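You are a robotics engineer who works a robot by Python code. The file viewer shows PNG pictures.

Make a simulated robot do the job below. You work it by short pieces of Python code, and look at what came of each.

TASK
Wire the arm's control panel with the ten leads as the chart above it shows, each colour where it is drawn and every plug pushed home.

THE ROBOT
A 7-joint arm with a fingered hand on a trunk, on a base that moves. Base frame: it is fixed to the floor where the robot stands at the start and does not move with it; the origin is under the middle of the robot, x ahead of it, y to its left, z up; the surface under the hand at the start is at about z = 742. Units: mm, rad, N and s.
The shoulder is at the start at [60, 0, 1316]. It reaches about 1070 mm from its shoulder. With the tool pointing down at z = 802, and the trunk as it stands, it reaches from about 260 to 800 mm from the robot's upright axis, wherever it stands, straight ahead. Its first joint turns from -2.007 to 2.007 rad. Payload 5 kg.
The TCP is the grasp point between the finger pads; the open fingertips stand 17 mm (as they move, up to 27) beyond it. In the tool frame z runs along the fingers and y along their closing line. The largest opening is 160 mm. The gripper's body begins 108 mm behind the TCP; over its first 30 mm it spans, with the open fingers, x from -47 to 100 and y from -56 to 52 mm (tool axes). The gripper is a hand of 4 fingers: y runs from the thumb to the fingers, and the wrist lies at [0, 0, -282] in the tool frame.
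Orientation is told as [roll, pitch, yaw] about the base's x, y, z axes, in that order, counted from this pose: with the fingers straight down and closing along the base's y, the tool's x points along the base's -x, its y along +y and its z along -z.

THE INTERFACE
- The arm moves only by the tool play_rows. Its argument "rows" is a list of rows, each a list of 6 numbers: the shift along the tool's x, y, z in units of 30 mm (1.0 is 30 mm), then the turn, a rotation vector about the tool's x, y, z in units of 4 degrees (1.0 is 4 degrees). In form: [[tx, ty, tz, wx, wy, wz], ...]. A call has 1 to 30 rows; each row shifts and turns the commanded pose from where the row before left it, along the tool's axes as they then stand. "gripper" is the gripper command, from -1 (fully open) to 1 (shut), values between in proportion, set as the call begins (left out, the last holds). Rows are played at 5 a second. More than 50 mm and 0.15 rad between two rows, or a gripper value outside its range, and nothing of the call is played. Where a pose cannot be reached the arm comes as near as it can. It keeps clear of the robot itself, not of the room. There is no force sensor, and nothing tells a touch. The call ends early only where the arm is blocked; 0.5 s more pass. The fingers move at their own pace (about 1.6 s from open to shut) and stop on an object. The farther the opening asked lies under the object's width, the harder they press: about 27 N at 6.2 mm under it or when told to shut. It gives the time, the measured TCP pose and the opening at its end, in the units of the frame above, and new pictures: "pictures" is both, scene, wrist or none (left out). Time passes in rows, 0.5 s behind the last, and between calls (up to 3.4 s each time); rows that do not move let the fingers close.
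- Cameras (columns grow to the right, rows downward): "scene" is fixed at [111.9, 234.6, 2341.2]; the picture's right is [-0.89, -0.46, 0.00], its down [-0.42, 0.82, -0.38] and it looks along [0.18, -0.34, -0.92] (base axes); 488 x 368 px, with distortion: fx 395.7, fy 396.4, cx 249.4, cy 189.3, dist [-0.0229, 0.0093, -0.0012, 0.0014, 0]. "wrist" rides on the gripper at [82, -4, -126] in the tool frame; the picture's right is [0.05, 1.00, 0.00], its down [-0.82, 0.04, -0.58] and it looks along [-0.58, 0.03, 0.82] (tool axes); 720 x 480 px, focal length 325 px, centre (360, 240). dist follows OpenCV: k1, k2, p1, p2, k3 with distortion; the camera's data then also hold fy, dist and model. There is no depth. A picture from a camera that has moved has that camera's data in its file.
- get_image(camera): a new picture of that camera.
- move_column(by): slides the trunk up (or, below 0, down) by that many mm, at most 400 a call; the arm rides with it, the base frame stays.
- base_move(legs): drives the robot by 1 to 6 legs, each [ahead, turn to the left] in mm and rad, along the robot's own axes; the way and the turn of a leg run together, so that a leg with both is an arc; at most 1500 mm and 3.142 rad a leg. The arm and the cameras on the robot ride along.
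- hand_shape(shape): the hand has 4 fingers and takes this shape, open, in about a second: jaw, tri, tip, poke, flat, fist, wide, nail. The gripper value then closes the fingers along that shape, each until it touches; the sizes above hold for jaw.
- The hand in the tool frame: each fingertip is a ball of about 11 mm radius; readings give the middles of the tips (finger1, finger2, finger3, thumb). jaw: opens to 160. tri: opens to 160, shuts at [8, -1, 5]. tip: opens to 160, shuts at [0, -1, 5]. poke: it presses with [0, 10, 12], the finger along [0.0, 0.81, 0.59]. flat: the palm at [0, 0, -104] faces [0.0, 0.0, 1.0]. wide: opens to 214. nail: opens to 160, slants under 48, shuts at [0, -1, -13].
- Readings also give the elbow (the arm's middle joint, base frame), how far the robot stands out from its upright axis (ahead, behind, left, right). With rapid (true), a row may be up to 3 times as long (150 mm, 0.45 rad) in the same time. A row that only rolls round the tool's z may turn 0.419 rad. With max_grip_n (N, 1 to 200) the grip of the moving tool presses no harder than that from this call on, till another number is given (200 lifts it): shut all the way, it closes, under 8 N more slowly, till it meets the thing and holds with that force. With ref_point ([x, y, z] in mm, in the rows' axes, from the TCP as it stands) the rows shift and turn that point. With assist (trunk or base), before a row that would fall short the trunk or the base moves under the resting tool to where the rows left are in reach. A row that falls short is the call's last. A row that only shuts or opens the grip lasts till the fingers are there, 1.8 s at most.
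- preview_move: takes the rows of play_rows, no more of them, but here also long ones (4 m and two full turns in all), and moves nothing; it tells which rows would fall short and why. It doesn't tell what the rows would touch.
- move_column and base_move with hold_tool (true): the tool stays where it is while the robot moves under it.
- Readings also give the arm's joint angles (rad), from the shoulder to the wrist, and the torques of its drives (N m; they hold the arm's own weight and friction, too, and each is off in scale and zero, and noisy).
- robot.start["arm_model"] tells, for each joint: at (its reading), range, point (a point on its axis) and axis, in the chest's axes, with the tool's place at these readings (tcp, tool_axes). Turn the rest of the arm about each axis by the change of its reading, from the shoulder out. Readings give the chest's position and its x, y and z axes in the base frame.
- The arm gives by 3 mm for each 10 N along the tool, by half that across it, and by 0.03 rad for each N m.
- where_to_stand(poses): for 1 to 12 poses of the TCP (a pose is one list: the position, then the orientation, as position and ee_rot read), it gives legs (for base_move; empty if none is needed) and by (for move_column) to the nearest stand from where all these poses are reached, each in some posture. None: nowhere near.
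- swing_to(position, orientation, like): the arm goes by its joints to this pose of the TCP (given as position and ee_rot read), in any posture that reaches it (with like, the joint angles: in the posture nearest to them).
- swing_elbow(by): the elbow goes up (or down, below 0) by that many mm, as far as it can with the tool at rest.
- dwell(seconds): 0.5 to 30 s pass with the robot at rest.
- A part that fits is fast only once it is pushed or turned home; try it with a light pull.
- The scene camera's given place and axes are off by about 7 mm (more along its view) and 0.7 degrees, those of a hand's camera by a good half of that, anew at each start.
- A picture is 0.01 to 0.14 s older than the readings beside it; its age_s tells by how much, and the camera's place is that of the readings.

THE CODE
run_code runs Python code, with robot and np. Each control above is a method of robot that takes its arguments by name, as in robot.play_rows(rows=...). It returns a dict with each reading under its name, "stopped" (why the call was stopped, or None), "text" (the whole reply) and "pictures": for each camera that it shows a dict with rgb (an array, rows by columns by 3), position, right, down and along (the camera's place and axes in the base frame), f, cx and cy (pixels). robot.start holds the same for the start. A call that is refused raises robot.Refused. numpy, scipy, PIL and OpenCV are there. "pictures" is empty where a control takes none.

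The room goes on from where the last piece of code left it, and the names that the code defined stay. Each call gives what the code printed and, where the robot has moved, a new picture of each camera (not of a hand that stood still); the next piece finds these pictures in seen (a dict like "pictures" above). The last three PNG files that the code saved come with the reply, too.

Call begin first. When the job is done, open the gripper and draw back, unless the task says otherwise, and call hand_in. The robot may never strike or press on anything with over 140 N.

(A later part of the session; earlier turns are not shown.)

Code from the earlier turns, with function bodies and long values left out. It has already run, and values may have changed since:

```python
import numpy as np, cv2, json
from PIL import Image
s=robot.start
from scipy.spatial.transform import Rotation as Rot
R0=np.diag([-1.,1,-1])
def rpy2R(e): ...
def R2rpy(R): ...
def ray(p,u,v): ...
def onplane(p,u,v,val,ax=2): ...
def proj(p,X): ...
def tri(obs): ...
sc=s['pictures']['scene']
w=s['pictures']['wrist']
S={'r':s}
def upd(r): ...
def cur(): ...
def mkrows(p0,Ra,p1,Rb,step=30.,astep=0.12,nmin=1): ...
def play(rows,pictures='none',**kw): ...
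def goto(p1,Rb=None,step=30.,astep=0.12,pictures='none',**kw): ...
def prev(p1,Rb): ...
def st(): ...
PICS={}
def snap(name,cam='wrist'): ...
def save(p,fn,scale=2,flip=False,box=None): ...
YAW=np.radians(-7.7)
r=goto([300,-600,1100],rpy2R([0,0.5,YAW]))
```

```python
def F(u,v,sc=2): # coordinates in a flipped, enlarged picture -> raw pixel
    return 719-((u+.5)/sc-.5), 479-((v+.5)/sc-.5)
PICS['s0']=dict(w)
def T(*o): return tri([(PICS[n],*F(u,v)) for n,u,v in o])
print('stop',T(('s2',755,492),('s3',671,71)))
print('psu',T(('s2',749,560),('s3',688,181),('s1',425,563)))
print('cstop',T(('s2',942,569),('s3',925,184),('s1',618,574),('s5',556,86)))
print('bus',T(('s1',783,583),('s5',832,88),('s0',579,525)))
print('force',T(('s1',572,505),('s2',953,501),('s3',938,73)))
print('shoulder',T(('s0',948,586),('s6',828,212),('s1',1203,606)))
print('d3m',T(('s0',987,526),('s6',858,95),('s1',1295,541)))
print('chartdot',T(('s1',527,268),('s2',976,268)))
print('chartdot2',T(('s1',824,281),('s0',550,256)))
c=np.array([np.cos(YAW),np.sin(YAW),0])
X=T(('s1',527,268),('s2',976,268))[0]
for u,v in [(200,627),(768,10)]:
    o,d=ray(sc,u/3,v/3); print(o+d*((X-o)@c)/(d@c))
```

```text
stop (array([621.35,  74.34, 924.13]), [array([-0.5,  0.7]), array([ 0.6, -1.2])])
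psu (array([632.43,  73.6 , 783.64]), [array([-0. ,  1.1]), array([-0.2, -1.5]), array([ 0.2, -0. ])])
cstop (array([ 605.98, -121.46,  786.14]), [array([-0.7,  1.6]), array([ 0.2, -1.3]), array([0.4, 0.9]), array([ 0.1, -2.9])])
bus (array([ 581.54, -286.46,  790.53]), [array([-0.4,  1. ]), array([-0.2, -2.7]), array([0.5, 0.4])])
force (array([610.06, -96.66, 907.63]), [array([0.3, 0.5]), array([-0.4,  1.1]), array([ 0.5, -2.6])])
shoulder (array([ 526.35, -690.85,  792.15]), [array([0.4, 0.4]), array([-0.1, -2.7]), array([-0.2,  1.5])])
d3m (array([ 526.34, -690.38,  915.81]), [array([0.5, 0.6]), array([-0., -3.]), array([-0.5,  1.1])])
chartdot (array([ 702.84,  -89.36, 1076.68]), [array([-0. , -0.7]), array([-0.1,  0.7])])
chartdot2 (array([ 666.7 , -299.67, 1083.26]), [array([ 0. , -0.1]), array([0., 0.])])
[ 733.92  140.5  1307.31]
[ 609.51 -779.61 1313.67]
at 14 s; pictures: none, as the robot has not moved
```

```python
r=goto([330,-400,1200],rpy2R([0,0,YAW]));st()
ims=[]
for sh in ['tip','nail','tri']:
    r=upd(robot.hand_shape(shape=sh)); print(sh,'open',r['opening'],r['fingertips'])
    for g in [0,0.5,0.7,0.8,1]:
        r=play([[0]*6],gripper=g); print('  ',g,r['opening'],r['fingertips'])
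        if g==0.7: ims.append(snap('h'+sh)['rgb'][::-1,::-1]); ims.append(cv2.resize(snap('hs'+sh,'scene')['rgb'][40:160,200:380],(720,480),interpolation=cv2.INTER_CUBIC))
Image.fromarray(np.vstack([np.hstack(ims[i:i+2]) for i in (0,2,4)])).save('a.png')
```

```text
pos [328.4, -398.8, 1197.7] rot [-0.014, -0.004, -0.133] open 160.2 q [-0.059, 1.29, -1.785, 1.95, 0.562, 2.023, 2.238] t 16.3
tip open 160.2 [[28.9, 122.3, -11.5], [-0.3, 90.3, 6.5], [-29.5, 122.2, -12.3], [0.0, -92.7, 3.6]]
   0 80.0 [[30.6, 119.8, -9.9], [0.4, 49.3, 6.2], [-29.9, 119.9, -9.8], [0.2, -53.5, 4.8]]
   0.5 38.9 [[29.4, 125.4, -15.6], [0.6, 29.2, 5.7], [-29.3, 124.9, -16.1], [-0.6, -31.3, 3.2]]
   0.7 24.1 [[30.2, 122.8, -13.9], [-0.2, 22.5, 5.3], [-30.5, 123.4, -13.3], [0.2, -24.4, 3.7]]
   0.8 15.8 [[30.1, 118.7, -9.8], [0.4, 17.8, 6.3], [-30.6, 121.9, -12.4], [-0.3, -19.1, 3.3]]
   1 0.2 [[29.9, 119.8, -9.9], [0.7, 7.8, 6.3], [-29.9, 118.3, -9.7], [0.3, -8.6, 4.2]]
nail open 158.8 [[30.1, 124.8, -15.4], [0.3, 79.7, 10.1], [-29.5, 123.6, -13.6], [-0.1, -86.5, 7.0]]
   0 80.7 [[30.6, 118.8, -9.8], [0.1, 50.0, 6.4], [-29.5, 123.1, -13.0], [0.0, -52.5, 3.7]]
   0.5 38.2 [[29.7, 118.8, -9.0], [0.2, 30.6, -11.1], [-30.0, 124.0, -14.2], [0.3, -31.4, -13.8]]
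   0.7 23.7 [[30.2, 122.8, -14.1], [0.5, 21.8, -11.8], [-30.1, 122.4, -11.4], [0.5, -24.8, -13.3]]
   0.8 14.6 [[30.5, 124.2, -14.7], [0.6, 17.6, -11.8], [-30.3, 122.8, -13.2], [-0.4, -20.3, -13.2]]
   1 0.0 [[29.5, 118.8, -9.9], [0.3, 7.2, -12.7], [-30.0, 119.4, -11.2], [-0.2, -9.5, -15.2]]
tri open 159.0 [[30.3, 90.4, 5.8], [-0.1, 81.2, 9.1], [-30.6, 123.9, -14.7], [0.2, -86.3, 7.5]]
   0 74.9 [[30.0, 47.5, 6.0], [0.5, 46.1, 6.3], [-30.6, 121.7, -12.8], [0.2, -51.7, 3.4]]
   0.5 38.4 [[29.7, 30.9, 6.7], [0.5, 29.9, 5.8], [-29.6, 124.6, -15.5], [0.0, -32.6, 4.2]]
   0.7 25.1 [[30.2, 22.0, 5.5], [0.0, 21.9, 6.1], [-29.6, 124.6, -15.5], [0.5, -22.8, 3.0]]
   0.8 16.1 [[29.8, 17.4, 6.2], [0.8, 18.0, 5.9], [-29.6, 124.6, -15.5], [1.1, -20.5, 4.4]]
   1 0.0 [[29.9, -4.9, -0.2], [-0.3, 10.4, 6.6], [-29.8, 117.5, -10.0], [-0.2, -6.4, 3.8]]
at 42 s; pictures: scene, wrist, a.png
```

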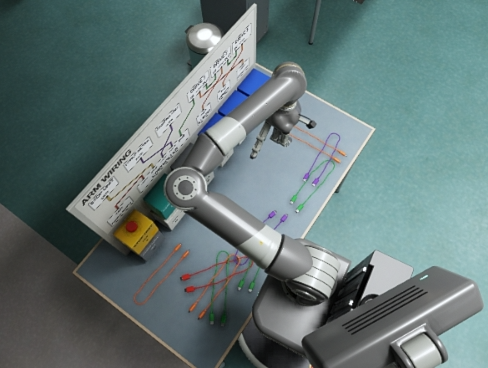

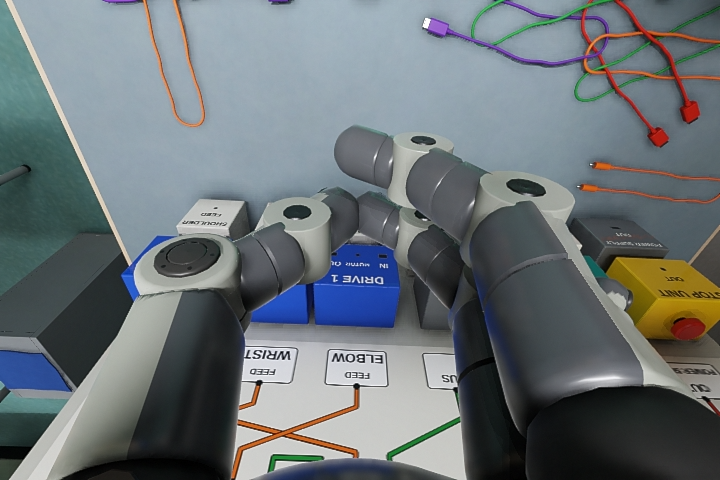

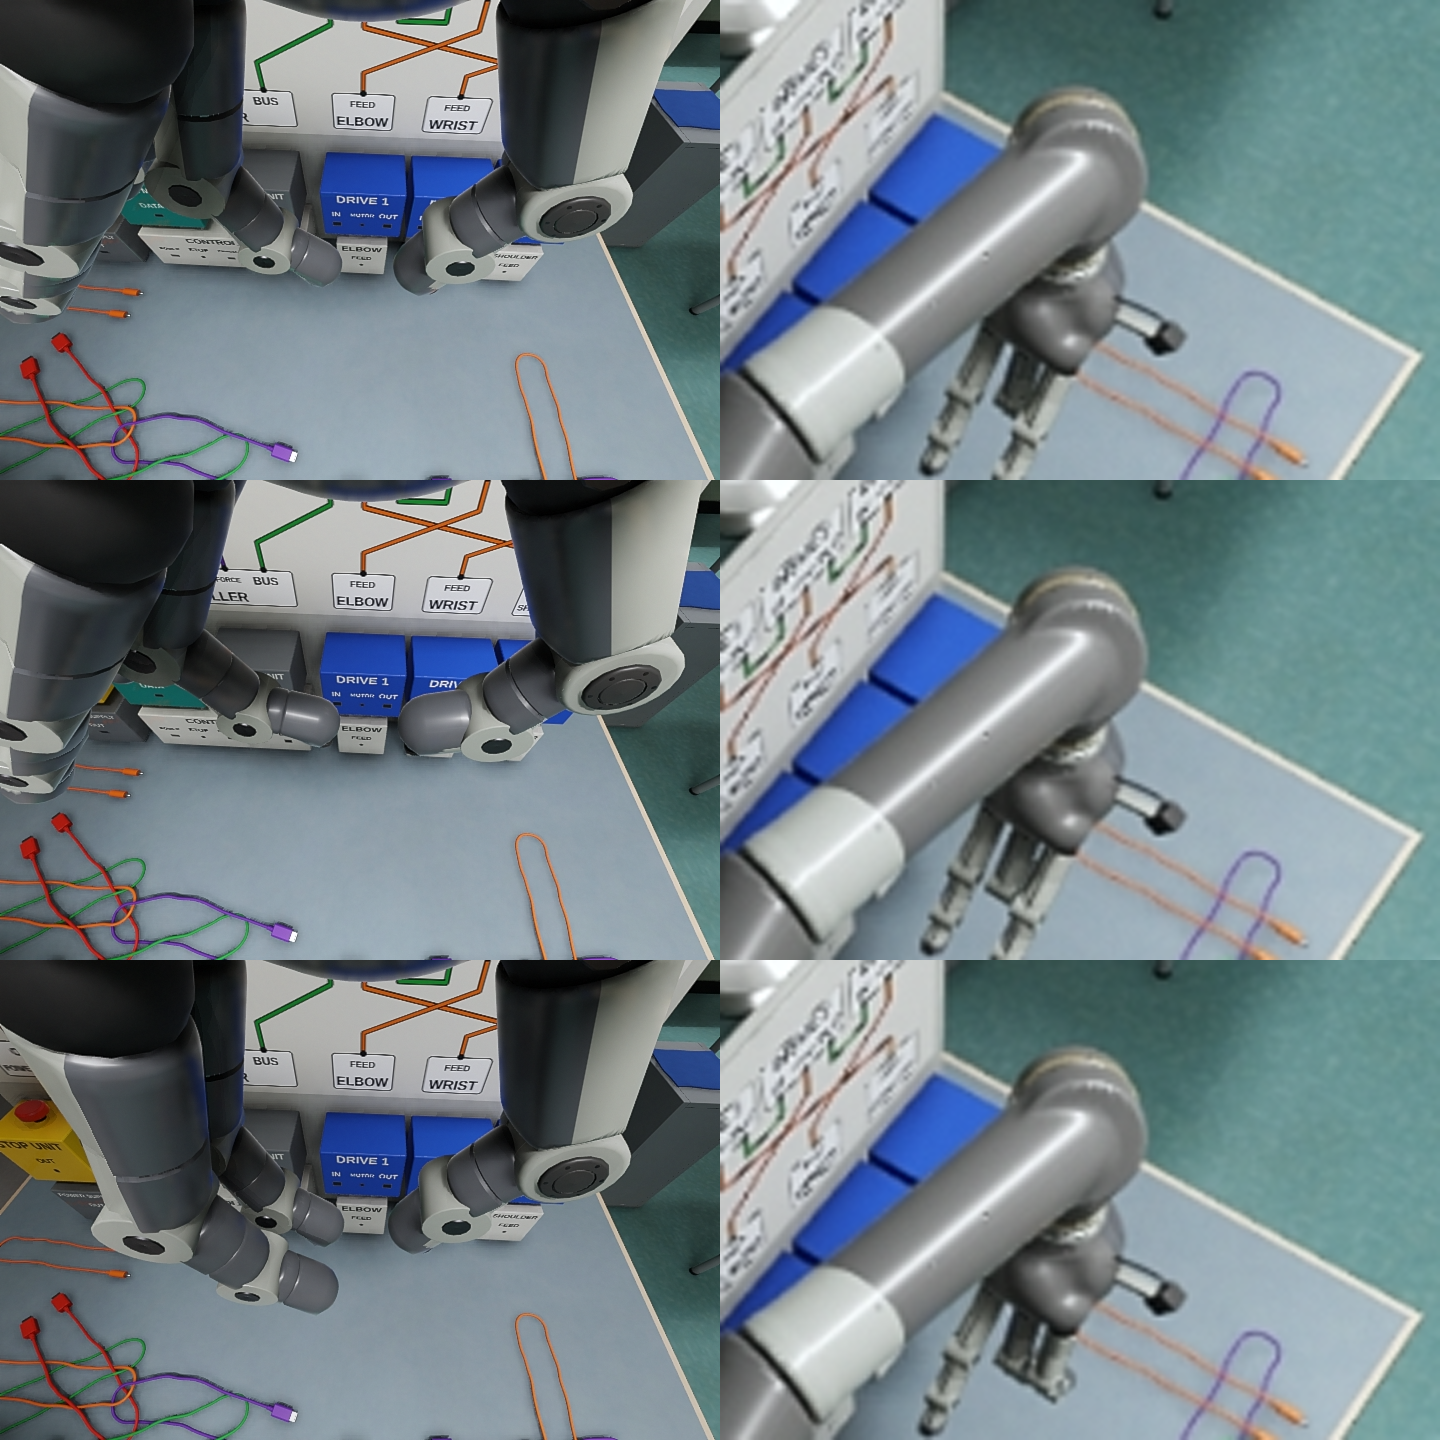

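```python
AM=s['arm_model']; QA=np.array(AM['at']); QR=np.array(AM['range']); PT=np.array(AM['point']); AX=np.array(AM['axis']); AX/=np.linalg.norm(AX,axis=1)[:,None]
TCP0=np.array(AM['tcp']); TA0=np.array(AM['tool_axes']).T
def rod(a,t):
    K=np.array([[0,-a[2],a[1]],[a[2],0,-a[0]],[-a[1],a[0],0]]); return np.eye(3)+np.sin(t)*K+(1-np.cos(t))*K@K
def chest():
    r=S['r']; return np.array(r['chest position'],float),np.array(r['chest axes']).T
def fk(q,ch=None):
    cp,cR=ch if ch is not None else chest()
    R=cR.copy();t=cp.copy();pts=[];axs=[]
    for i in range(7):
        pts.append(R@PT[i]+t);axs.append(R@AX[i])
        Ri=rod(AX[i],q[i]-QA[i]); t=t+R@(PT[i]-Ri@PT[i]); R=R@Ri
    return R@TCP0+t,R@TA0,np.array(pts),np.array(axs)
def ik(p,R,q0,ch=None,it=100,qn=None):
    q=np.array(q0,float)
    for k in range(it):
        x,Rx,pts,axs=fk(q,ch)
        e=np.r_[(p-x)/300,Rot.from_matrix(R@Rx.T).as_rotvec()]
        if np.linalg.norm(e)<1e-4 and (qn is None or k>30): break
        J=np.vstack([np.cross(axs,x-pts).T/300,axs.T])
        Ji=J.T@np.linalg.inv(J@J.T+1e-3*np.eye(6))
        dq=Ji@e
        if qn is not None and k<30: dq+=(np.eye(7)-Ji@J)@(qn-q)*0.3
        m=np.abs(dq).max()
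        if m>0.3: dq*=0.3/m
        q=np.clip(q+dq,QR[:,0]+.03,QR[:,1]-.03)
    return q,np.linalg.norm(e)
q=S['r']['joint angles'];print(fk(q)[0],S['r']['position'],R2rpy(fk(q)[1]),S['r']['ee_rot']); print(fk(q)[2],S['r']['elbow'])
upd(robot.hand_shape(shape='wide')); r=play([[0]*6],gripper=-1); print(r['opening'])
# camera-in-front orientation, fingers tilted forward by th
def Rfront(th,yaw=YAW): return Rot.from_euler('z',yaw).as_matrix()@Rot.from_euler('y',-th).as_matrix()@Rot.from_euler('z',np.pi).as_matrix()@R0
def Rback(th,yaw=YAW): return Rot.from_euler('z',yaw).as_matrix()@Rot.from_euler('y',-th).as_matrix()@R0
print(Rfront(.6)); print(Rback(.6))
r=goto([350,-400,1450],Rback(0.2));st()
save(snap('l1'),'a.png',2,True)
print(prev([350,-400,1450],Rback(0.2,YAW-1.5)))
```

```text
[ 328.24 -398.76 1197.99] [328.6, -398.9, 1198.1] [-0.01 -0.   -0.13] [-0.007, 0.001, -0.133]
[[  60.59   -0.29 1216.89]
 [  60.6    -0.3  1316.89]
 [ 171.84    5.87 1349.25]
 [ 431.35  -18.31 1432.71]
 [ 422.36 -147.59 1456.73]
 [ 328.26 -396.77 1479.68]
 [ 328.21 -397.32 1409.69]] [430.0, -18.6, 1431.3]
213.4
[[ 0.82 -0.13  0.56]
 [-0.11 -0.99 -0.08]
 [ 0.56 -0.   -0.83]]
[[-0.82  0.13  0.56]
 [ 0.11  0.99 -0.08]
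 [-0.56  0.   -0.83]]
pos [346.9, -398.7, 1449.1] rot [0.002, -0.204, -0.135] open 213.7 q [-0.059, 0.799, -1.923, 1.55, 0.12, 2.334, 2.293] t 45.6
would fall short: row 5 (row 5: joint 6, 7 at its end (1 is at the shoulder); short by 3.0 mm and 0.157 rad; another posture of the arm reaches the last pose; with assist the robot looks for a place from which the rows are in reach)
fingertips at the last pose, as now bent (base frame): [[472.0, -376.0, 1457.0], [470.0, -406.0, 1463.0], [467.0, -435.0, 1469.0], [232.0, -390.0, 1467.0]]
at 46 s; pictures: scene, wrist, a.png
```

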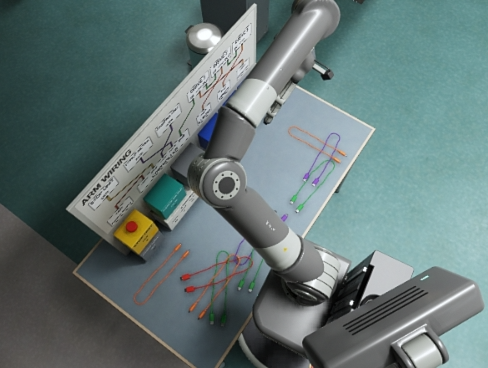

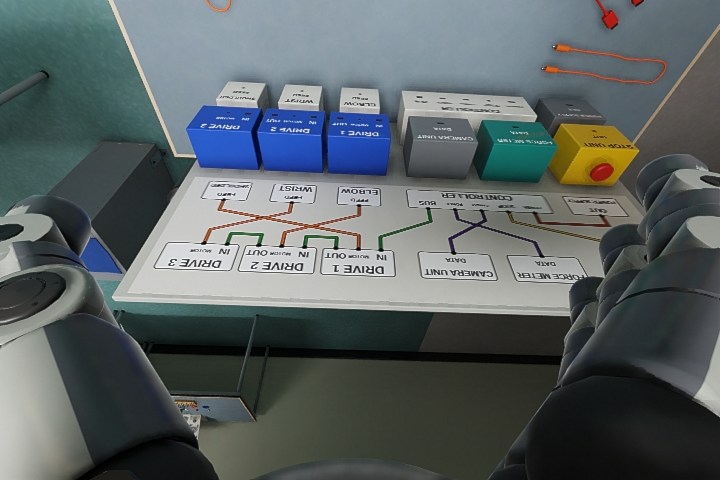

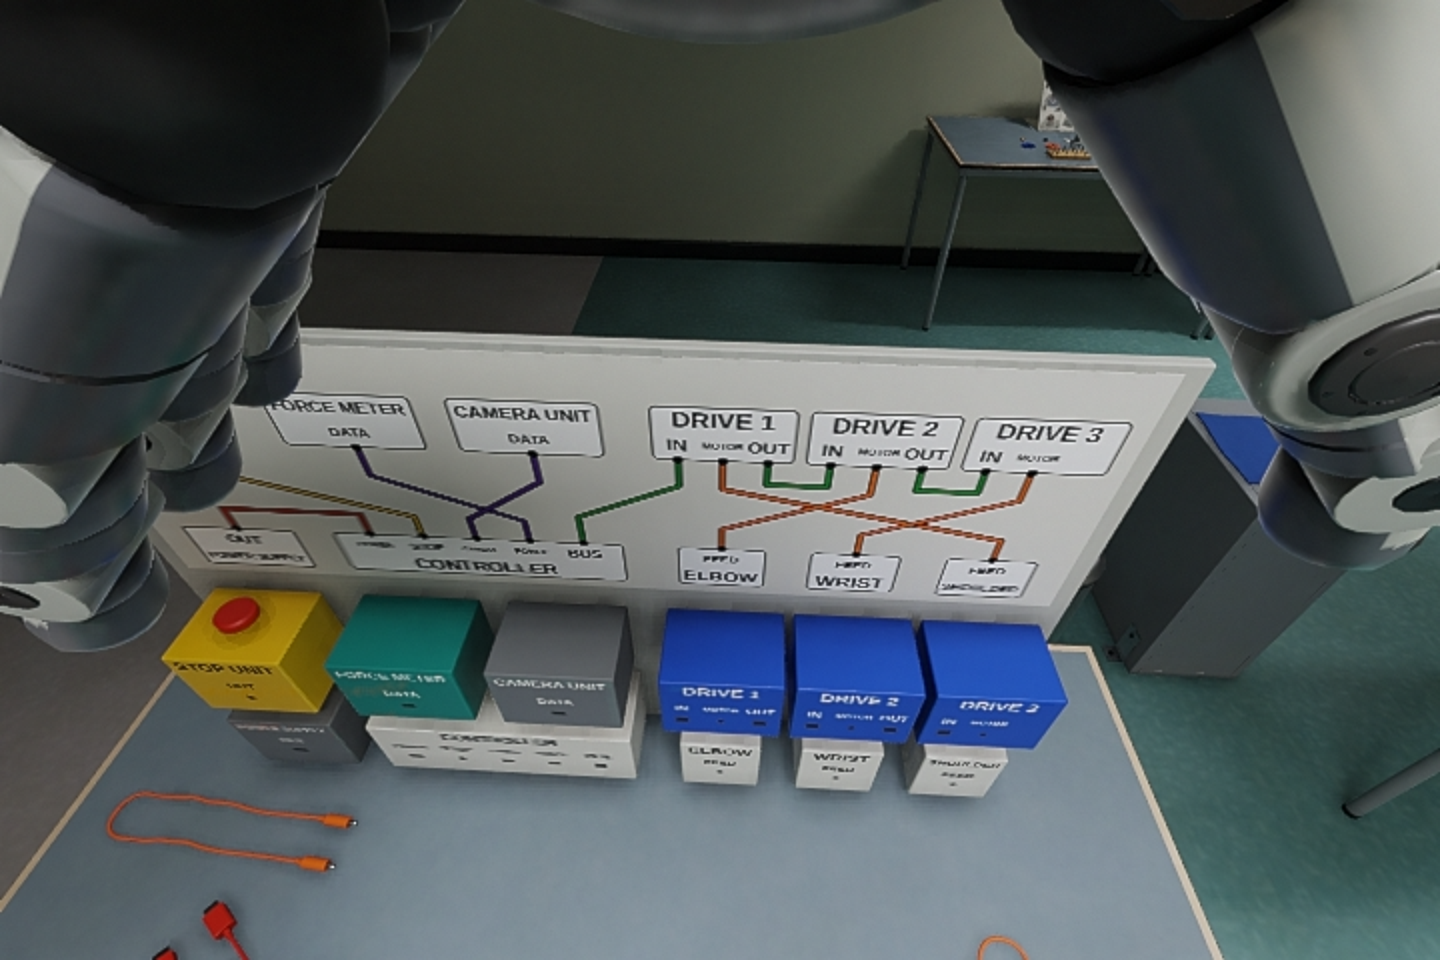

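```python
ims=[]
for i,yw in enumerate([1.0,2.0,3.1,4.1,4.7,5.3]):
    r=goto([350,-450,1400],Rback(0.15,YAW+yw),astep=0.14);st()
    ims.append(snap('pan%d'%i)['rgb'][::-1,::-1])
    if r['stopped']: break
while len(ims)<6: ims.append(ims[-1]*0)
Image.fromarray(np.vstack([np.hstack(ims[i:i+2]) for i in (0,2,4)])).save('a.png')
```

```text
pos [352.0, -451.2, 1402.6] rot [-0.001, -0.15, 0.871] open 213.7 q [0.25, 0.628, -1.351, 1.34, -0.037, 2.162, 1.592] t 47.7
pos [349.9, -450.2, 1399.7] rot [-0.002, -0.147, 1.866] open 213.7 q [0.401, 0.527, -0.981, 1.253, -0.307, 2.135, 0.796] t 49.6
pos [349.7, -449.8, 1399.8] rot [-0.001, -0.149, 2.968] open 213.7 q [0.442, 0.421, -0.73, 1.297, -0.49, 1.965, -0.037] t 51.5
pos [350.0, -449.7, 1398.8] rot [-0.005, -0.154, -2.317] open 213.7 q [0.476, 0.278, -0.564, 1.438, -0.527, 1.717, -0.796] t 53.4
pos [348.3, -450.2, 1400.6] rot [0.001, -0.149, -1.723] open 213.7 q [0.536, 0.201, -0.487, 1.517, -0.475, 1.592, -1.326] t 54.8
pos [351.1, -450.3, 1399.4] rot [0.0, -0.154, -1.117] open 213.7 q [0.614, 0.164, -0.428, 1.559, -0.386, 1.522, -1.944] t 56.2
at 56 s; pictures: scene, wrist, a.png
```

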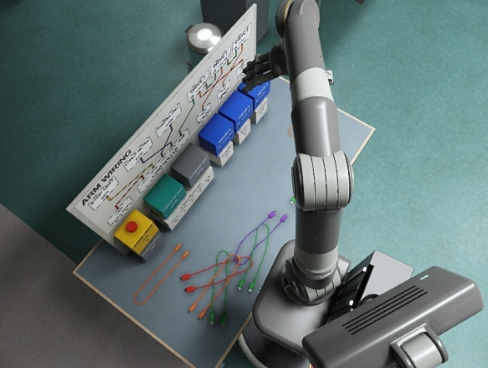

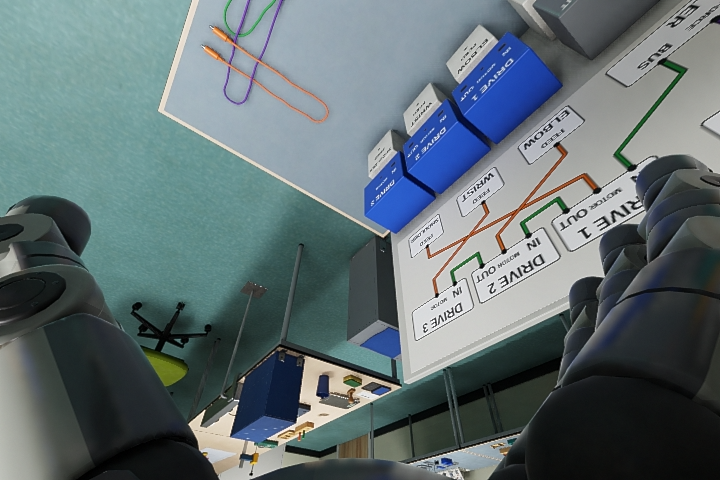

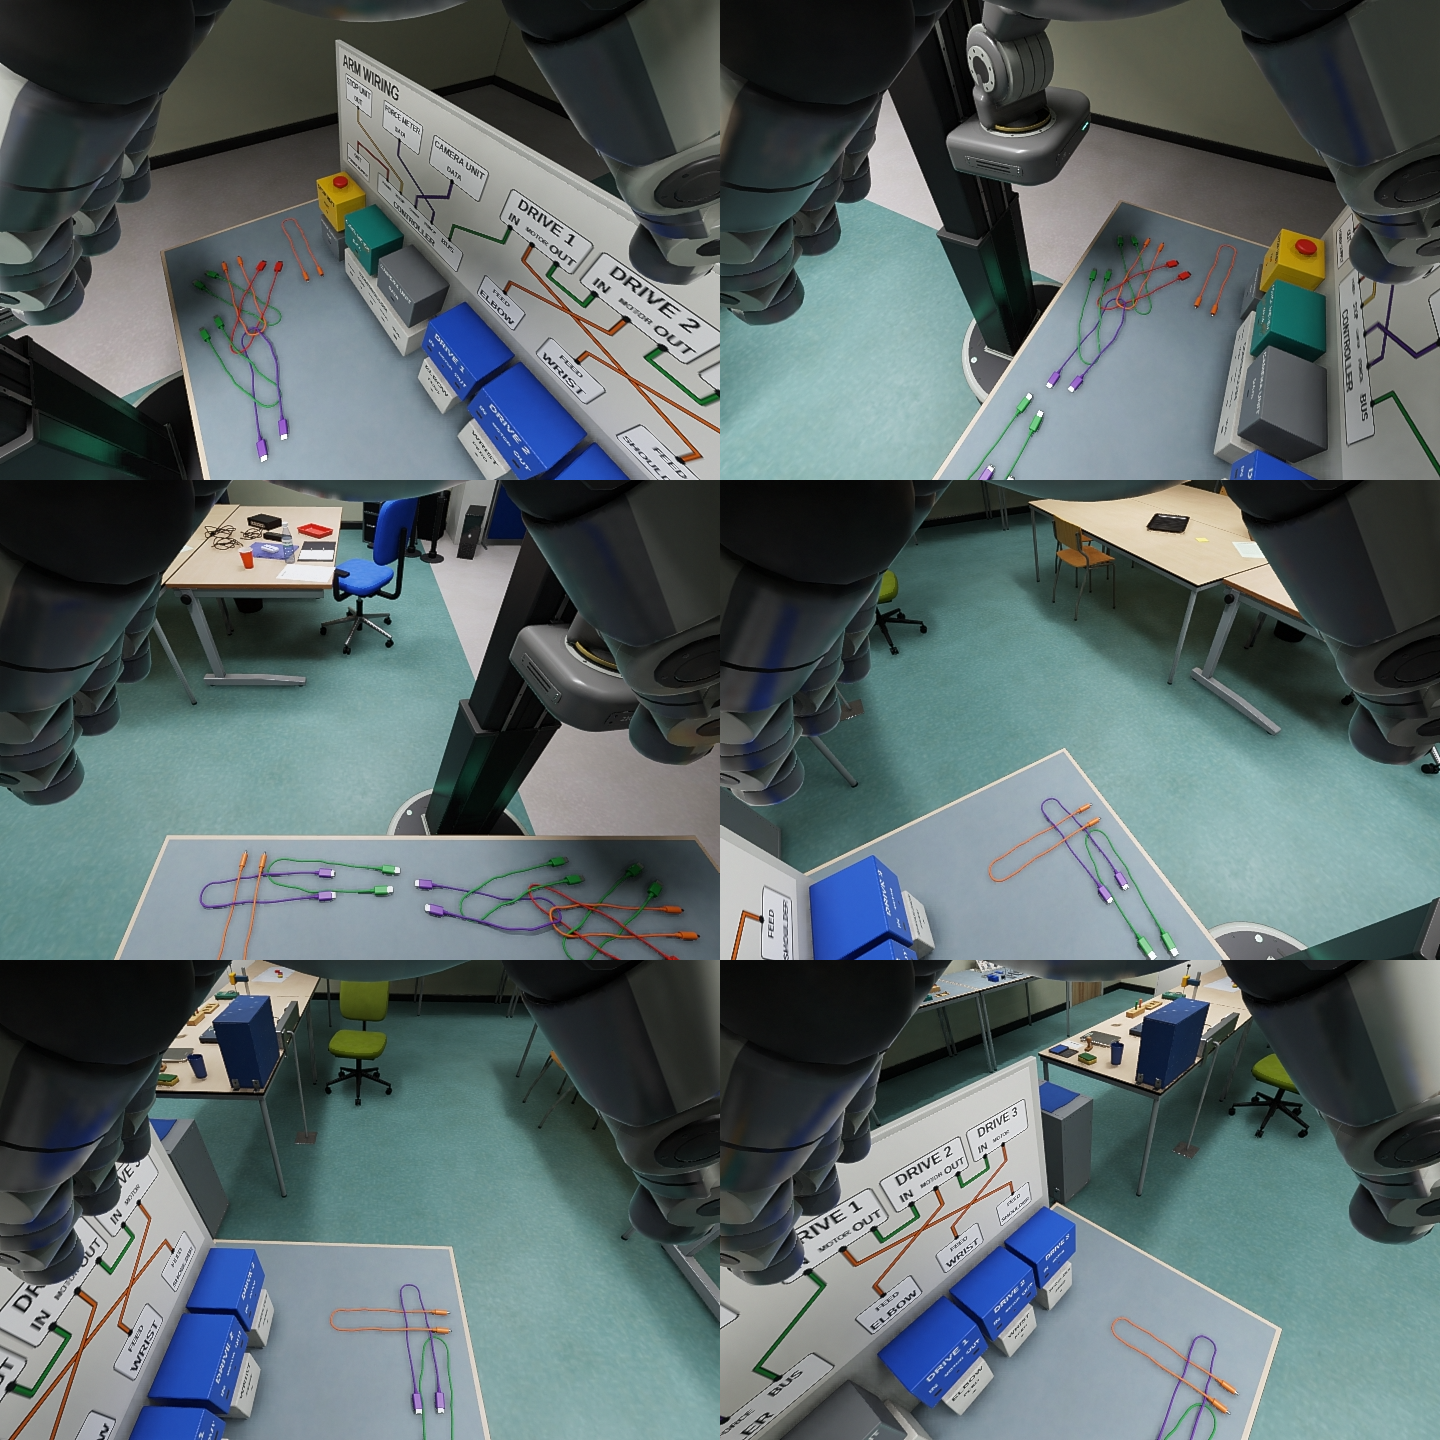

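```python
r=goto([400,-400,1440],Rback(0,YAW+np.pi),astep=0.14);st()
r=goto([480,-300,1440],Rfront(0.6));st()
print(prev([760,-250,1440],Rfront(0.6)))
r=goto([760,-250,1440],Rfront(0.6));st()
save(snap('behind'),'a.png',2)
```

```text
pos [399.9, -400.0, 1439.3] rot [-0.002, -0.001, 3.008] open 213.7 q [0.38, 0.29, -0.639, 1.325, -0.456, 1.932, 0.08] t 60.1
pos [480.6, -299.8, 1441.3] rot [0.0, 0.602, 3.007] open 213.7 q [0.218, -0.157, -0.529, 1.885, 0.04, 1.073, 0.518] t 61.8
every row is in reach
fingertips at the last pose, as now bent (base frame): [[761.0, -371.0, 1465.0], [737.0, -367.0, 1448.0], [712.0, -363.0, 1432.0], [767.0, -130.0, 1452.0]]
pos [759.9, -249.9, 1438.1] rot [0.0, 0.597, 3.006] open 213.7 q [0.094, 0.452, -0.468, 1.201, 0.143, 1.159, 0.778] t 64.4
at 64 s; pictures: scene, wrist, a.png
```

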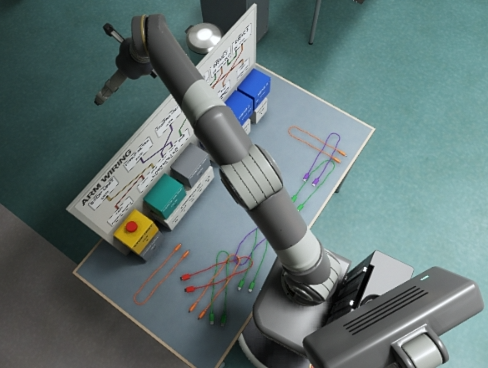

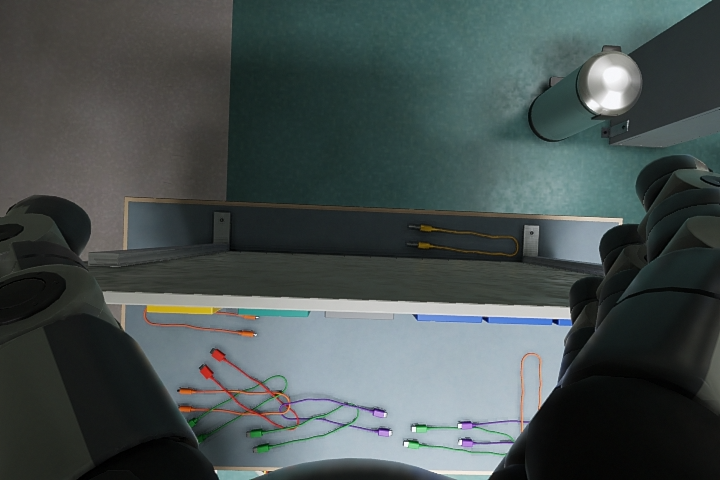

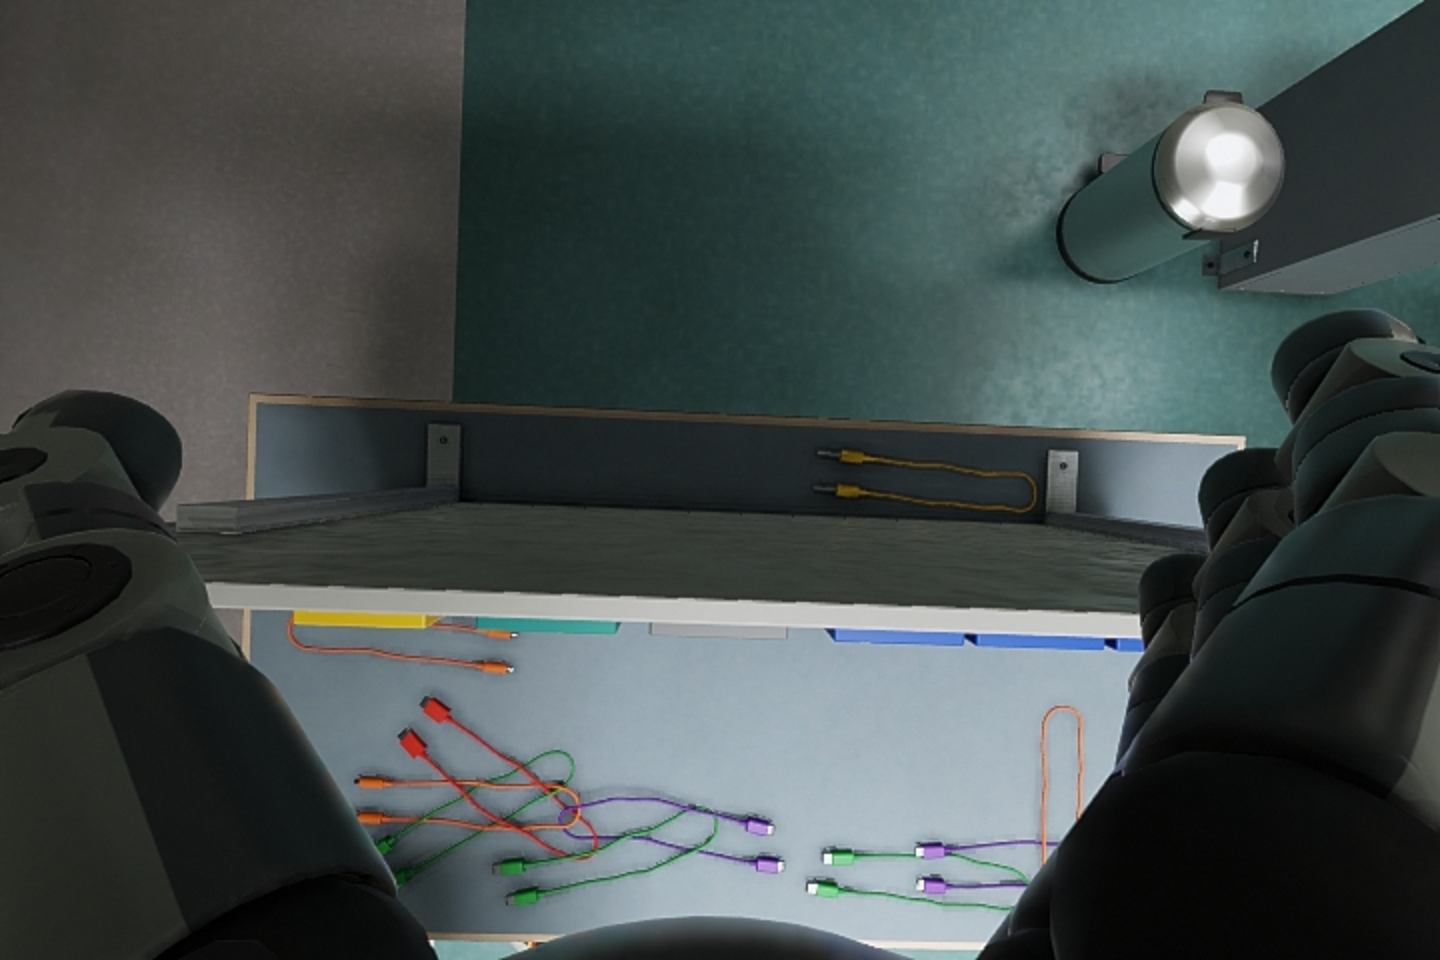

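```python
r=goto([780,-480,1440],Rfront(0.6));st()
save(snap('behind2'),'a.png',2)
r=goto([720,0,1500],Rfront(1.2,0.5));st()
save(snap('behind3'),'b.png',2)
r=goto([450,-100,1450],Rfront(0.8));st()
pb=PICS['behind']
for n,(u,v) in dict(y1=(852,456),y2=(848,491),loop=(1036,494),cl=(250,395),cr=(1245,436),bl=(460,502),br=(1046,525)).items(): print(n,onplane(pb,u/2,v/2,745))
for n,(u,v) in dict(bin1=(1058,235),bin2=(1105,282),bin3=(1102,160),cab=(1215,290)).items(): print(n,onplane(pb,u/2,v/2,0))
for n,(u,v) in dict(wall1=(160,165),wall2=(330,122),wall3=(495,80),wall4=(600,110)).items(): print(n,onplane(PICS['pan0'],719-u,479-v,0))
for n,(u,v) in dict(wall1=(910-720,100),wall2=(1250-720,145)).items(): print(n,onplane(PICS['pan1'],719-u,479-v,0))
for n,(u,v) in dict(wall1=(340,252),wall2=(900,268),leg=(927,328)).items(): print(n,onplane(PICS['l1'],*F(u,v),0))
```

```text
pos [776.8, -440.7, 1439.5] rot [0.004, 0.602, 3.007] open 213.7 q [0.602, 1.018, -0.442, 0.176, 0.175, 1.73, 0.532] t 67.2
pos [716.7, 0.2, 1501.7] rot [-0.013, 1.199, -2.65] open 213.7 q [0.38, 0.058, 0.098, 1.857, 1.159, 0.852, -0.326] t 71.2
pos [451.2, -100.8, 1449.6] rot [-0.004, 0.803, 3.003] open 213.7 q [-1.398, 0.977, -2.55, 2.309, 0.726, 1.667, -0.129] t 77.9
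y1 [ 753.3  -442.76  745.  ]
y2 [ 708.31 -433.52  745.  ]
loop [ 681.25 -681.23  745.  ]
cl [900.21 314.68 745.  ]
cr [ 731.84 -968.    745.  ]
bl [740.73  66.37 745.  ]
br [ 639.24 -691.19  745.  ]
bin1 [ 1245.98 -1174.33     0.  ]
bin2 [ 1121.39 -1282.64     0.  ]
bin3 [ 1419.86 -1299.08     0.  ]
cab [ 1078.48 -1558.61     0.  ]
wall1 [ 379.36 2265.92    0.  ]
wall2 [1913.38 2064.42    0.  ]
wall3 [4147.02 1777.25    0.  ]
wall4 [4355.54  603.17    0.  ]
wall1 [-2487.88  2121.99     0.  ]
wall2 [ 950.22 2458.94    0.  ]
wall1 [3899.38 1391.36    0.  ]
wall2 [ 3496.65 -1665.36     0.  ]
leg [ 2864.96 -1608.68     0.  ]
at 78 s; pictures: scene, wrist, a.png, b.png
```

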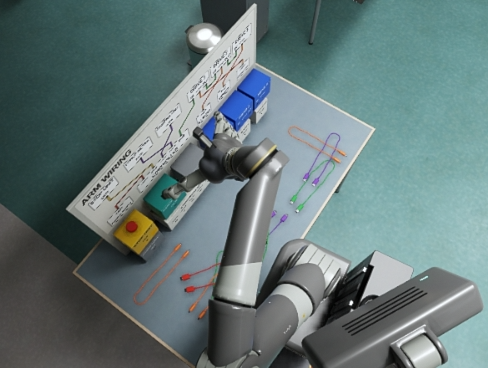

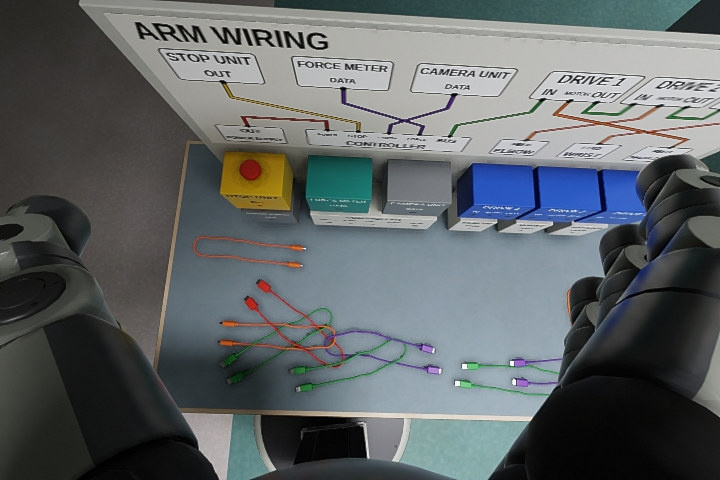

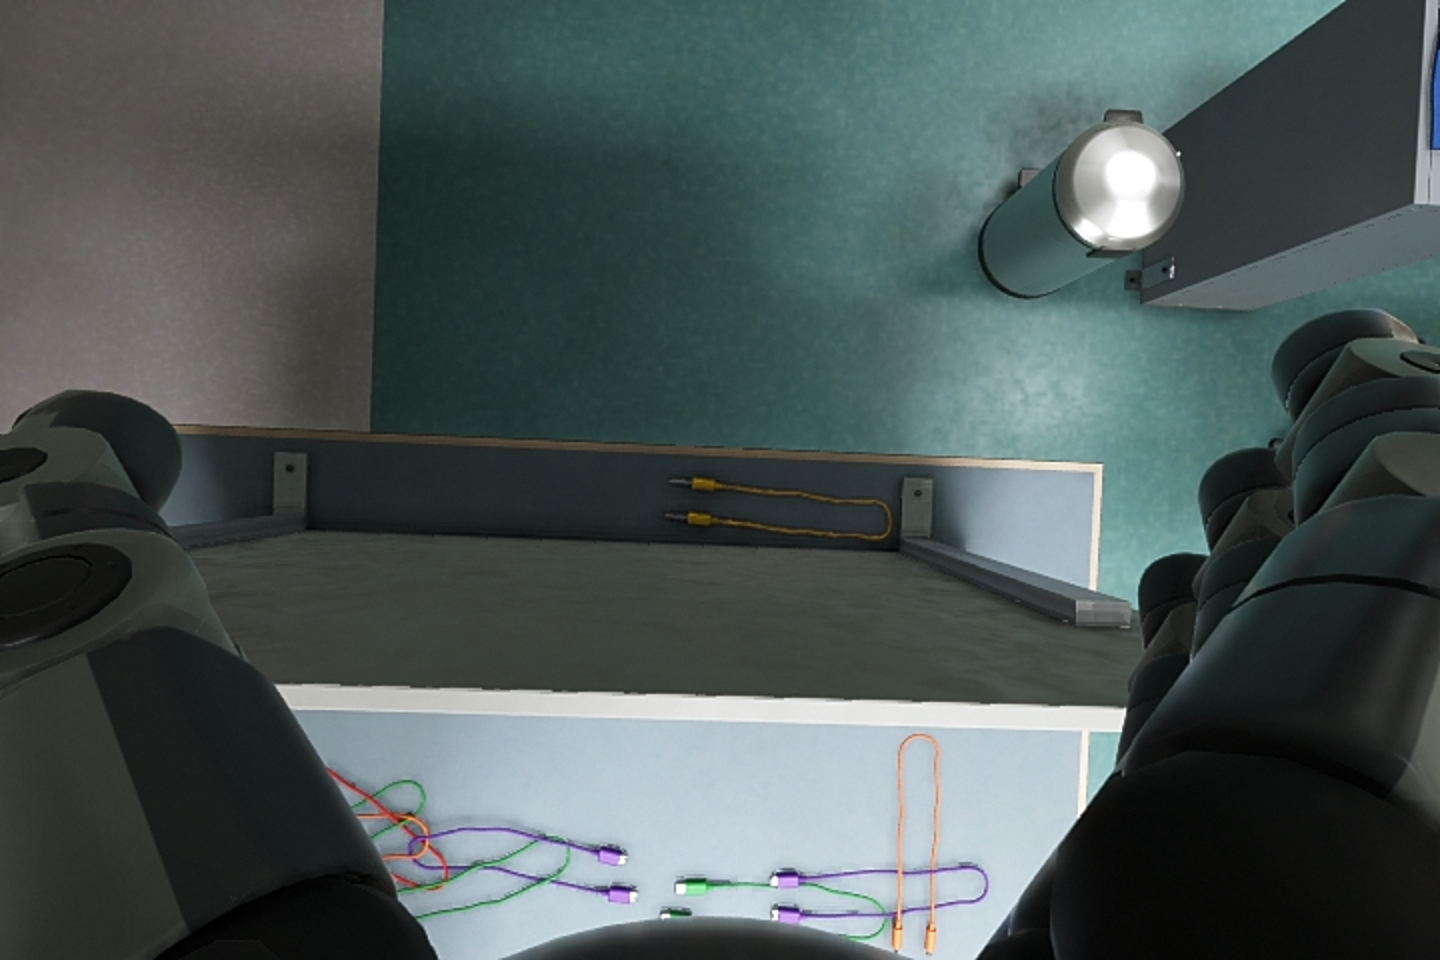

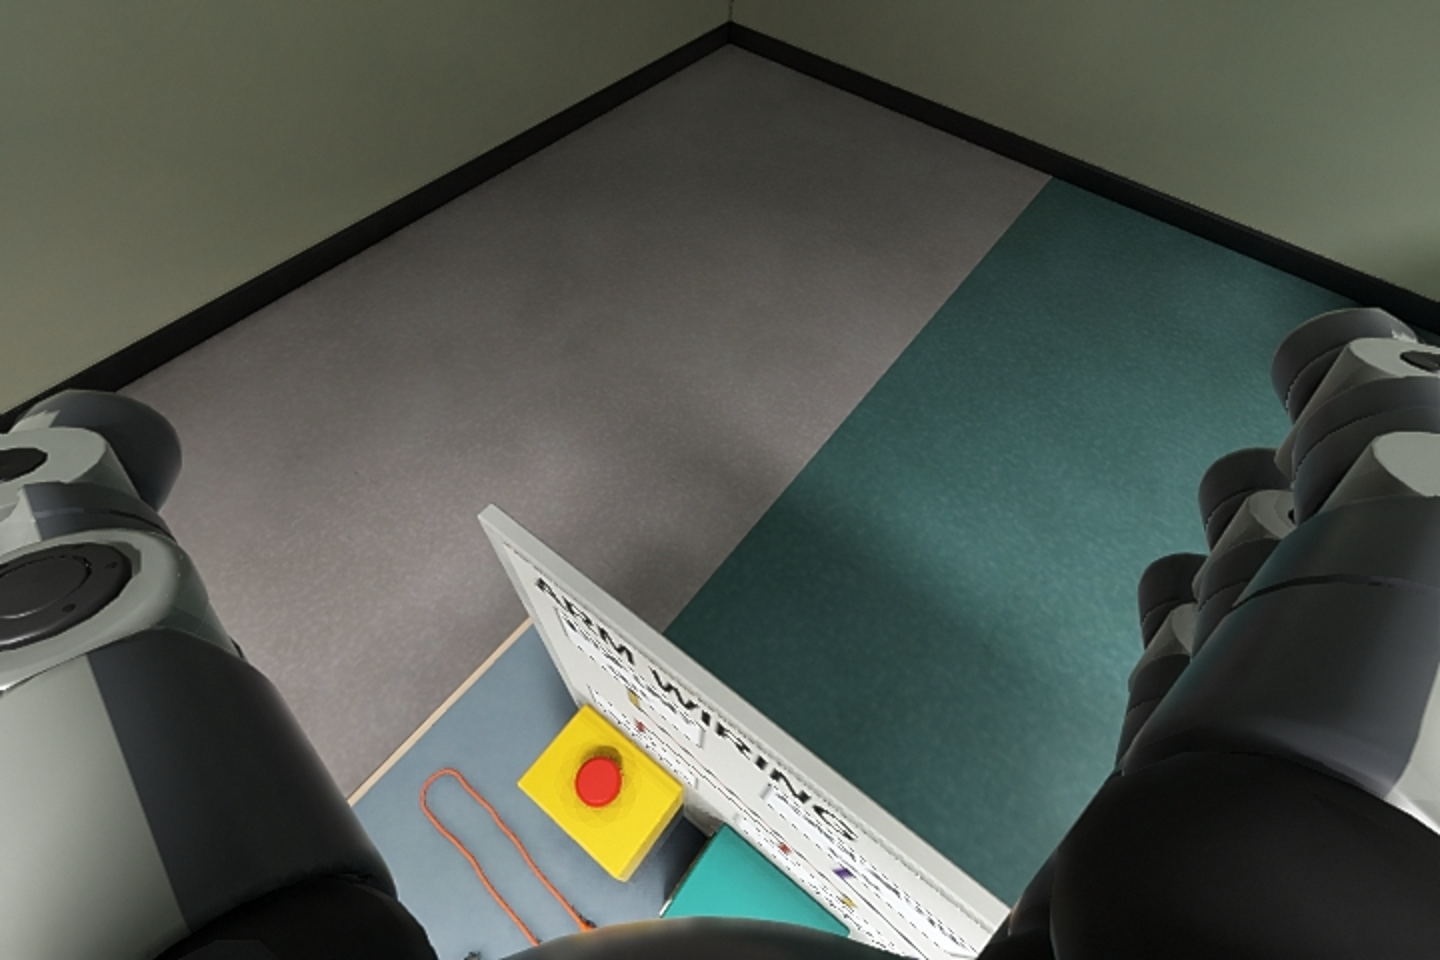

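```python
def base():
    return np.array(S['r']['robot x, y, heading'],float)
def wrap(a): return (a+np.pi)%(2*np.pi)-np.pi
def drive(x,y,h=None,back=False):
    b=base(); d=np.array([x,y])-b[:2]; L=np.linalg.norm(d); a=np.arctan2(d[1],d[0])
    if back: a+=np.pi; L=-L
    legs=[[0,float(wrap(a-b[2]))]]
    n=int(np.ceil(abs(L)/1400))
    legs+=[[float(L/n),0]]*n
    if h is not None: legs.append([0,float(wrap(h-a))])
    r=upd(robot.base_move(legs=legs)); print('base',base(),r['stopped'])
    return r
drive(-170,-200,YAW,back=True); st()
print(S['r']['text'])
```

```text
base [-175.   -198.9    -0.12] None
pos [263.8, -352.8, 1448.6] rot [-0.002, 0.8, 2.884] open 213.7 q [-1.396, 0.977, -2.546, 2.309, 0.724, 1.667, -0.131] t 84.8
clock: 84.8
position: [263.8, -352.8, 1448.6]
ee_rot: [-0.002, 0.8, 2.884]
opening: 213.7
shape: wide
fingertips: [[29.6, 119.1, -11.6], [-0.5, 118.7, -12.3], [-29.9, 118.4, -11.8], [-0.3, -120.3, -15.3]]
joint angles: [-1.396, 0.977, -2.546, 2.309, 0.724, 1.667, -0.131]
joint torques: [1.17, -7.54, -6.66, -11.23, 1.39, -0.05, 0.02]
elbow: [-2.4, 77.7, 1560.1]
trunk travel left (down, up): [-924.0, 66.0]
robot x, y, heading: [-175.0, -198.9, -0.124]
stands out: [474.0, 302.0, 371.0, 345.0]
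chest position: [-171.3, -197.8, 1316.4]
chest axes: [[0.9925, -0.1221, 0.0], [0.1221, 0.9925, 0.0001], [-0.0001, -0.0001, 1.0]]
at 85 s; pictures: scene, wrist
```

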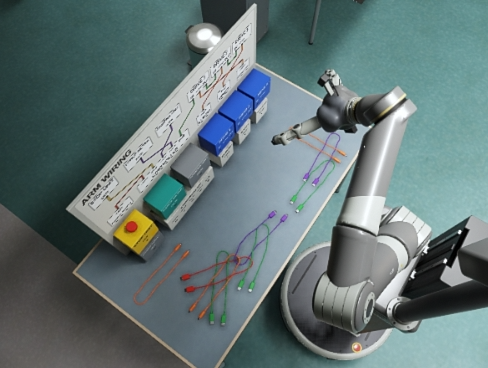

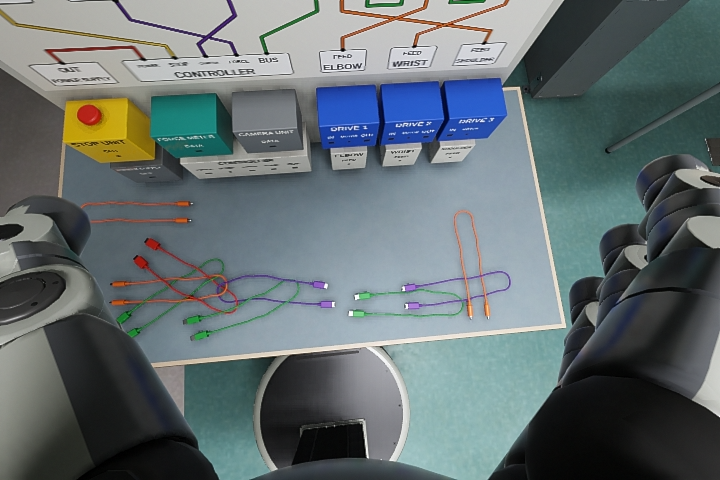

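```python
U=np.array([np.cos(YAW),np.sin(YAW),0]);V=np.array([-np.sin(YAW),np.cos(YAW),0]);Z=np.array([0,0,1.])
for p,R in [([400,-280,1100],Rfront(1.0)),([560,-280,790],Rfront(.7)),([560,-280,790],Rback(.6)),([620,70,790],Rfront(.7)),([510,-690,790],Rfront(.7)),([510,-690,915],Rfront(.7)),([200,-300,750],Rfront(0))]:
    q,e=ik(np.array(p,float),R,[0,.5,0,1.8,0,.6,0.5],qn=np.array([0,.5,0,1.8,0,.6,0.5]));print(q,e,fk(q)[2][3])
def swing(p,R,like=None):
    kw={} if like is None else dict(like=[float(x) for x in like])
    r=upd(robot.swing_to(position=[float(x) for x in p],orientation=[float(x) for x in R2rpy(R)],**kw))
    if r['stopped']: print('STOPPED',r['stopped'])
    return r
q,e=ik(np.array([350,-280,1200.]),Rfront(.8),[0,.5,0,1.8,0,.6,0.5],qn=np.array([0,.5,0,1.8,0,.6,0.5]));print(q,e)
swing([350,-280,1200.],Rfront(.8),q);st()
```

```text
[ 0.32  0.5   0.29  2.54  0.33 -1.09  1.7 ] 0.13658770332533732 [  89.23 -287.96 1638.84]
[ 0.22  1.33  0.28  1.66  0.39 -0.63  1.26] 6.154379666967323e-06 [ 253.78 -324.8  1373.27]
[-0.4   1.36 -0.46  1.62 -0.37 -0.51 -0.49] 1.1361130976887876e-05 [ 263.88 -116.49 1364.02]
[-1.03  1.62 -0.73  1.13  0.86  0.13  1.87] 3.0051160450502573e-06 [ 144.85   83.02 1267.67]
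[1.02 1.59 0.6  1.08 0.09 0.15 0.28] 1.1128933119944027e-05 [  70.56 -546.32 1278.34]
[1.03 1.28 0.55 1.32 0.17 0.17 0.36] 9.270980747351993e-06 [  62.64 -543.69 1394.39]
[ 0.28  1.19  0.09  2.17  0.42 -0.28  1.07] 7.744434588552805e-06 [ 234.39 -346.98 1422.41]
[-0.16 -0.06 -0.21  2.54 -0.03 -0.25  1.69] 0.2166719208822447
Traceback (most recent call last):
  File "code13", line 11, in <module>
    swing([350,-280,1200.],Rfront(.8),q);st()
    ~~~~~^^^^^^^^^^^^^^^^^^^^^^^^^^^^^^^
  File "code13", line 7, in swing
    r=upd(robot.swing_to(position=[float(x) for x in p],orientation=[float(x) for x in R2rpy(R)],**kw))
          ~~~~~~~~~~~~~~^^^^^^^^^^^^^^^^^^^^^^^^^^^^^^^^^^^^^^^^^^^^^^^^^^^^^^^^^^^^^^^^^^^^^^^^^^^^^^
Refused: it found no way there; nothing moved
at 85 s; pictures: scene, wrist
```

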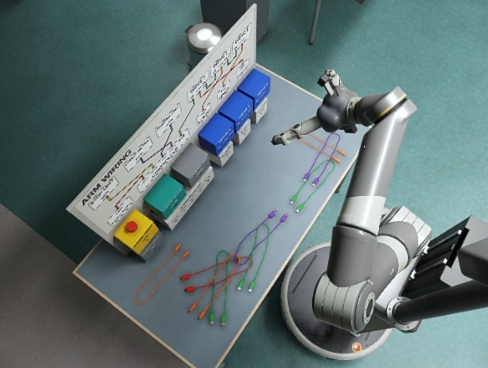

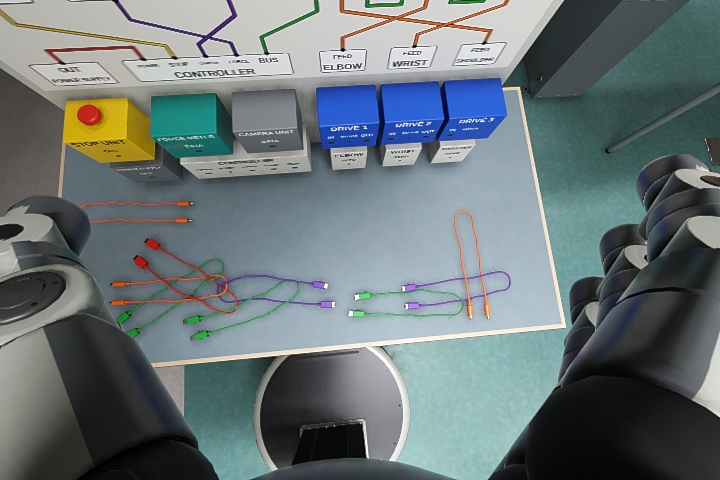

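```python
QN=np.array([0,.5,0,1.6,0,1.0,0.5])
q,e=ik(np.array([450,-280,1200.]),Rfront(.2),QN,qn=QN);print(q,e)
swing([450,-280,1200.],Rfront(.2),q);st()
r=upd(robot.move_column(by=-200));st();print(r['text'])
for p,R in [([560,-280,790],Rfront(.7)),([560,-280,790],Rback(.6)),([620,70,790],Rfront(.7)),([510,-690,790],Rfront(.7)),([510,-690,915],Rfront(.7)),([560,-280,915],Rfront(.7)),([200,-300,750],Rfront(0))]:
    q,e=ik(np.array(p,float),R,QN,qn=QN);print(q,round(e,3),fk(q)[2][3])
```

```text
[-0.19  0.35 -0.23  1.84 -0.12  0.89  1.24] 4.4937109254487195e-06
pos [450.8, -280.4, 1199.7] rot [0.0, 0.194, 3.01] open 213.7 q [-0.215, 0.349, -0.269, 1.836, -0.103, 0.906, 1.222] t 91.2
pos [450.2, -279.3, 1000.1] rot [0.0, 0.195, 3.01] open 213.7 q [-0.194, 0.349, -0.243, 1.834, -0.117, 0.904, 1.236] t 94.2
clock: 94.2
position: [450.2, -279.3, 1000.1]
ee_rot: [0.0, 0.195, 3.01]
opening: 213.7
shape: wide
fingertips: [[29.6, 119.1, -11.6], [-0.5, 118.7, -12.3], [-29.9, 118.4, -11.8], [-0.3, -120.3, -15.3]]
joint angles: [-0.194, 0.349, -0.243, 1.834, -0.117, 0.904, 1.236]
joint torques: [1.7, -19.23, -0.3, -10.79, 0.16, -0.57, 0.03]
elbow: [56.8, -206.1, 1468.2]
trunk travel left (down, up): [-724.0, 266.0]
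robot x, y, heading: [-175.0, -198.9, -0.124]
stands out: [703.0, 302.0, 345.0, 345.0]
chest position: [-170.4, -197.8, 1116.2]
chest axes: [[0.9926, -0.1218, -0.0001], [0.1218, 0.9926, 0.0], [0.0001, 0.0, 1.0]]
[ 0.15  0.82  0.2   1.94  0.44 -0.39  1.25] 0.0 [ 189.89 -281.27 1350.69]
[-0.28  0.83 -0.32  1.88 -0.73 -0.24 -0.54] 0.0 [ 198.68 -169.21 1348.92]
[-1.1   1.19 -0.75  1.45  0.69  0.23  1.76] 0.0 [ 118.38   86.01 1234.55]
[1.01 1.11 0.5  1.4  0.29 0.24 0.32] 0.0 [  60.99 -523.92 1257.57]
[0.87 0.84 0.28 1.44 0.52 0.47 0.19] 0.0 [  70.23 -460.88 1346.37]
[ 0.03  0.54  0.06  1.98  0.53 -0.11  1.1 ] 0.0 [ 120.09 -238.41 1427.34]
[ 0.08  0.58 -0.1   2.46  0.45  0.14  0.9 ] 0.0 [ 128.89 -257.17 1417.96]
at 94 s; pictures: scene, wrist
```

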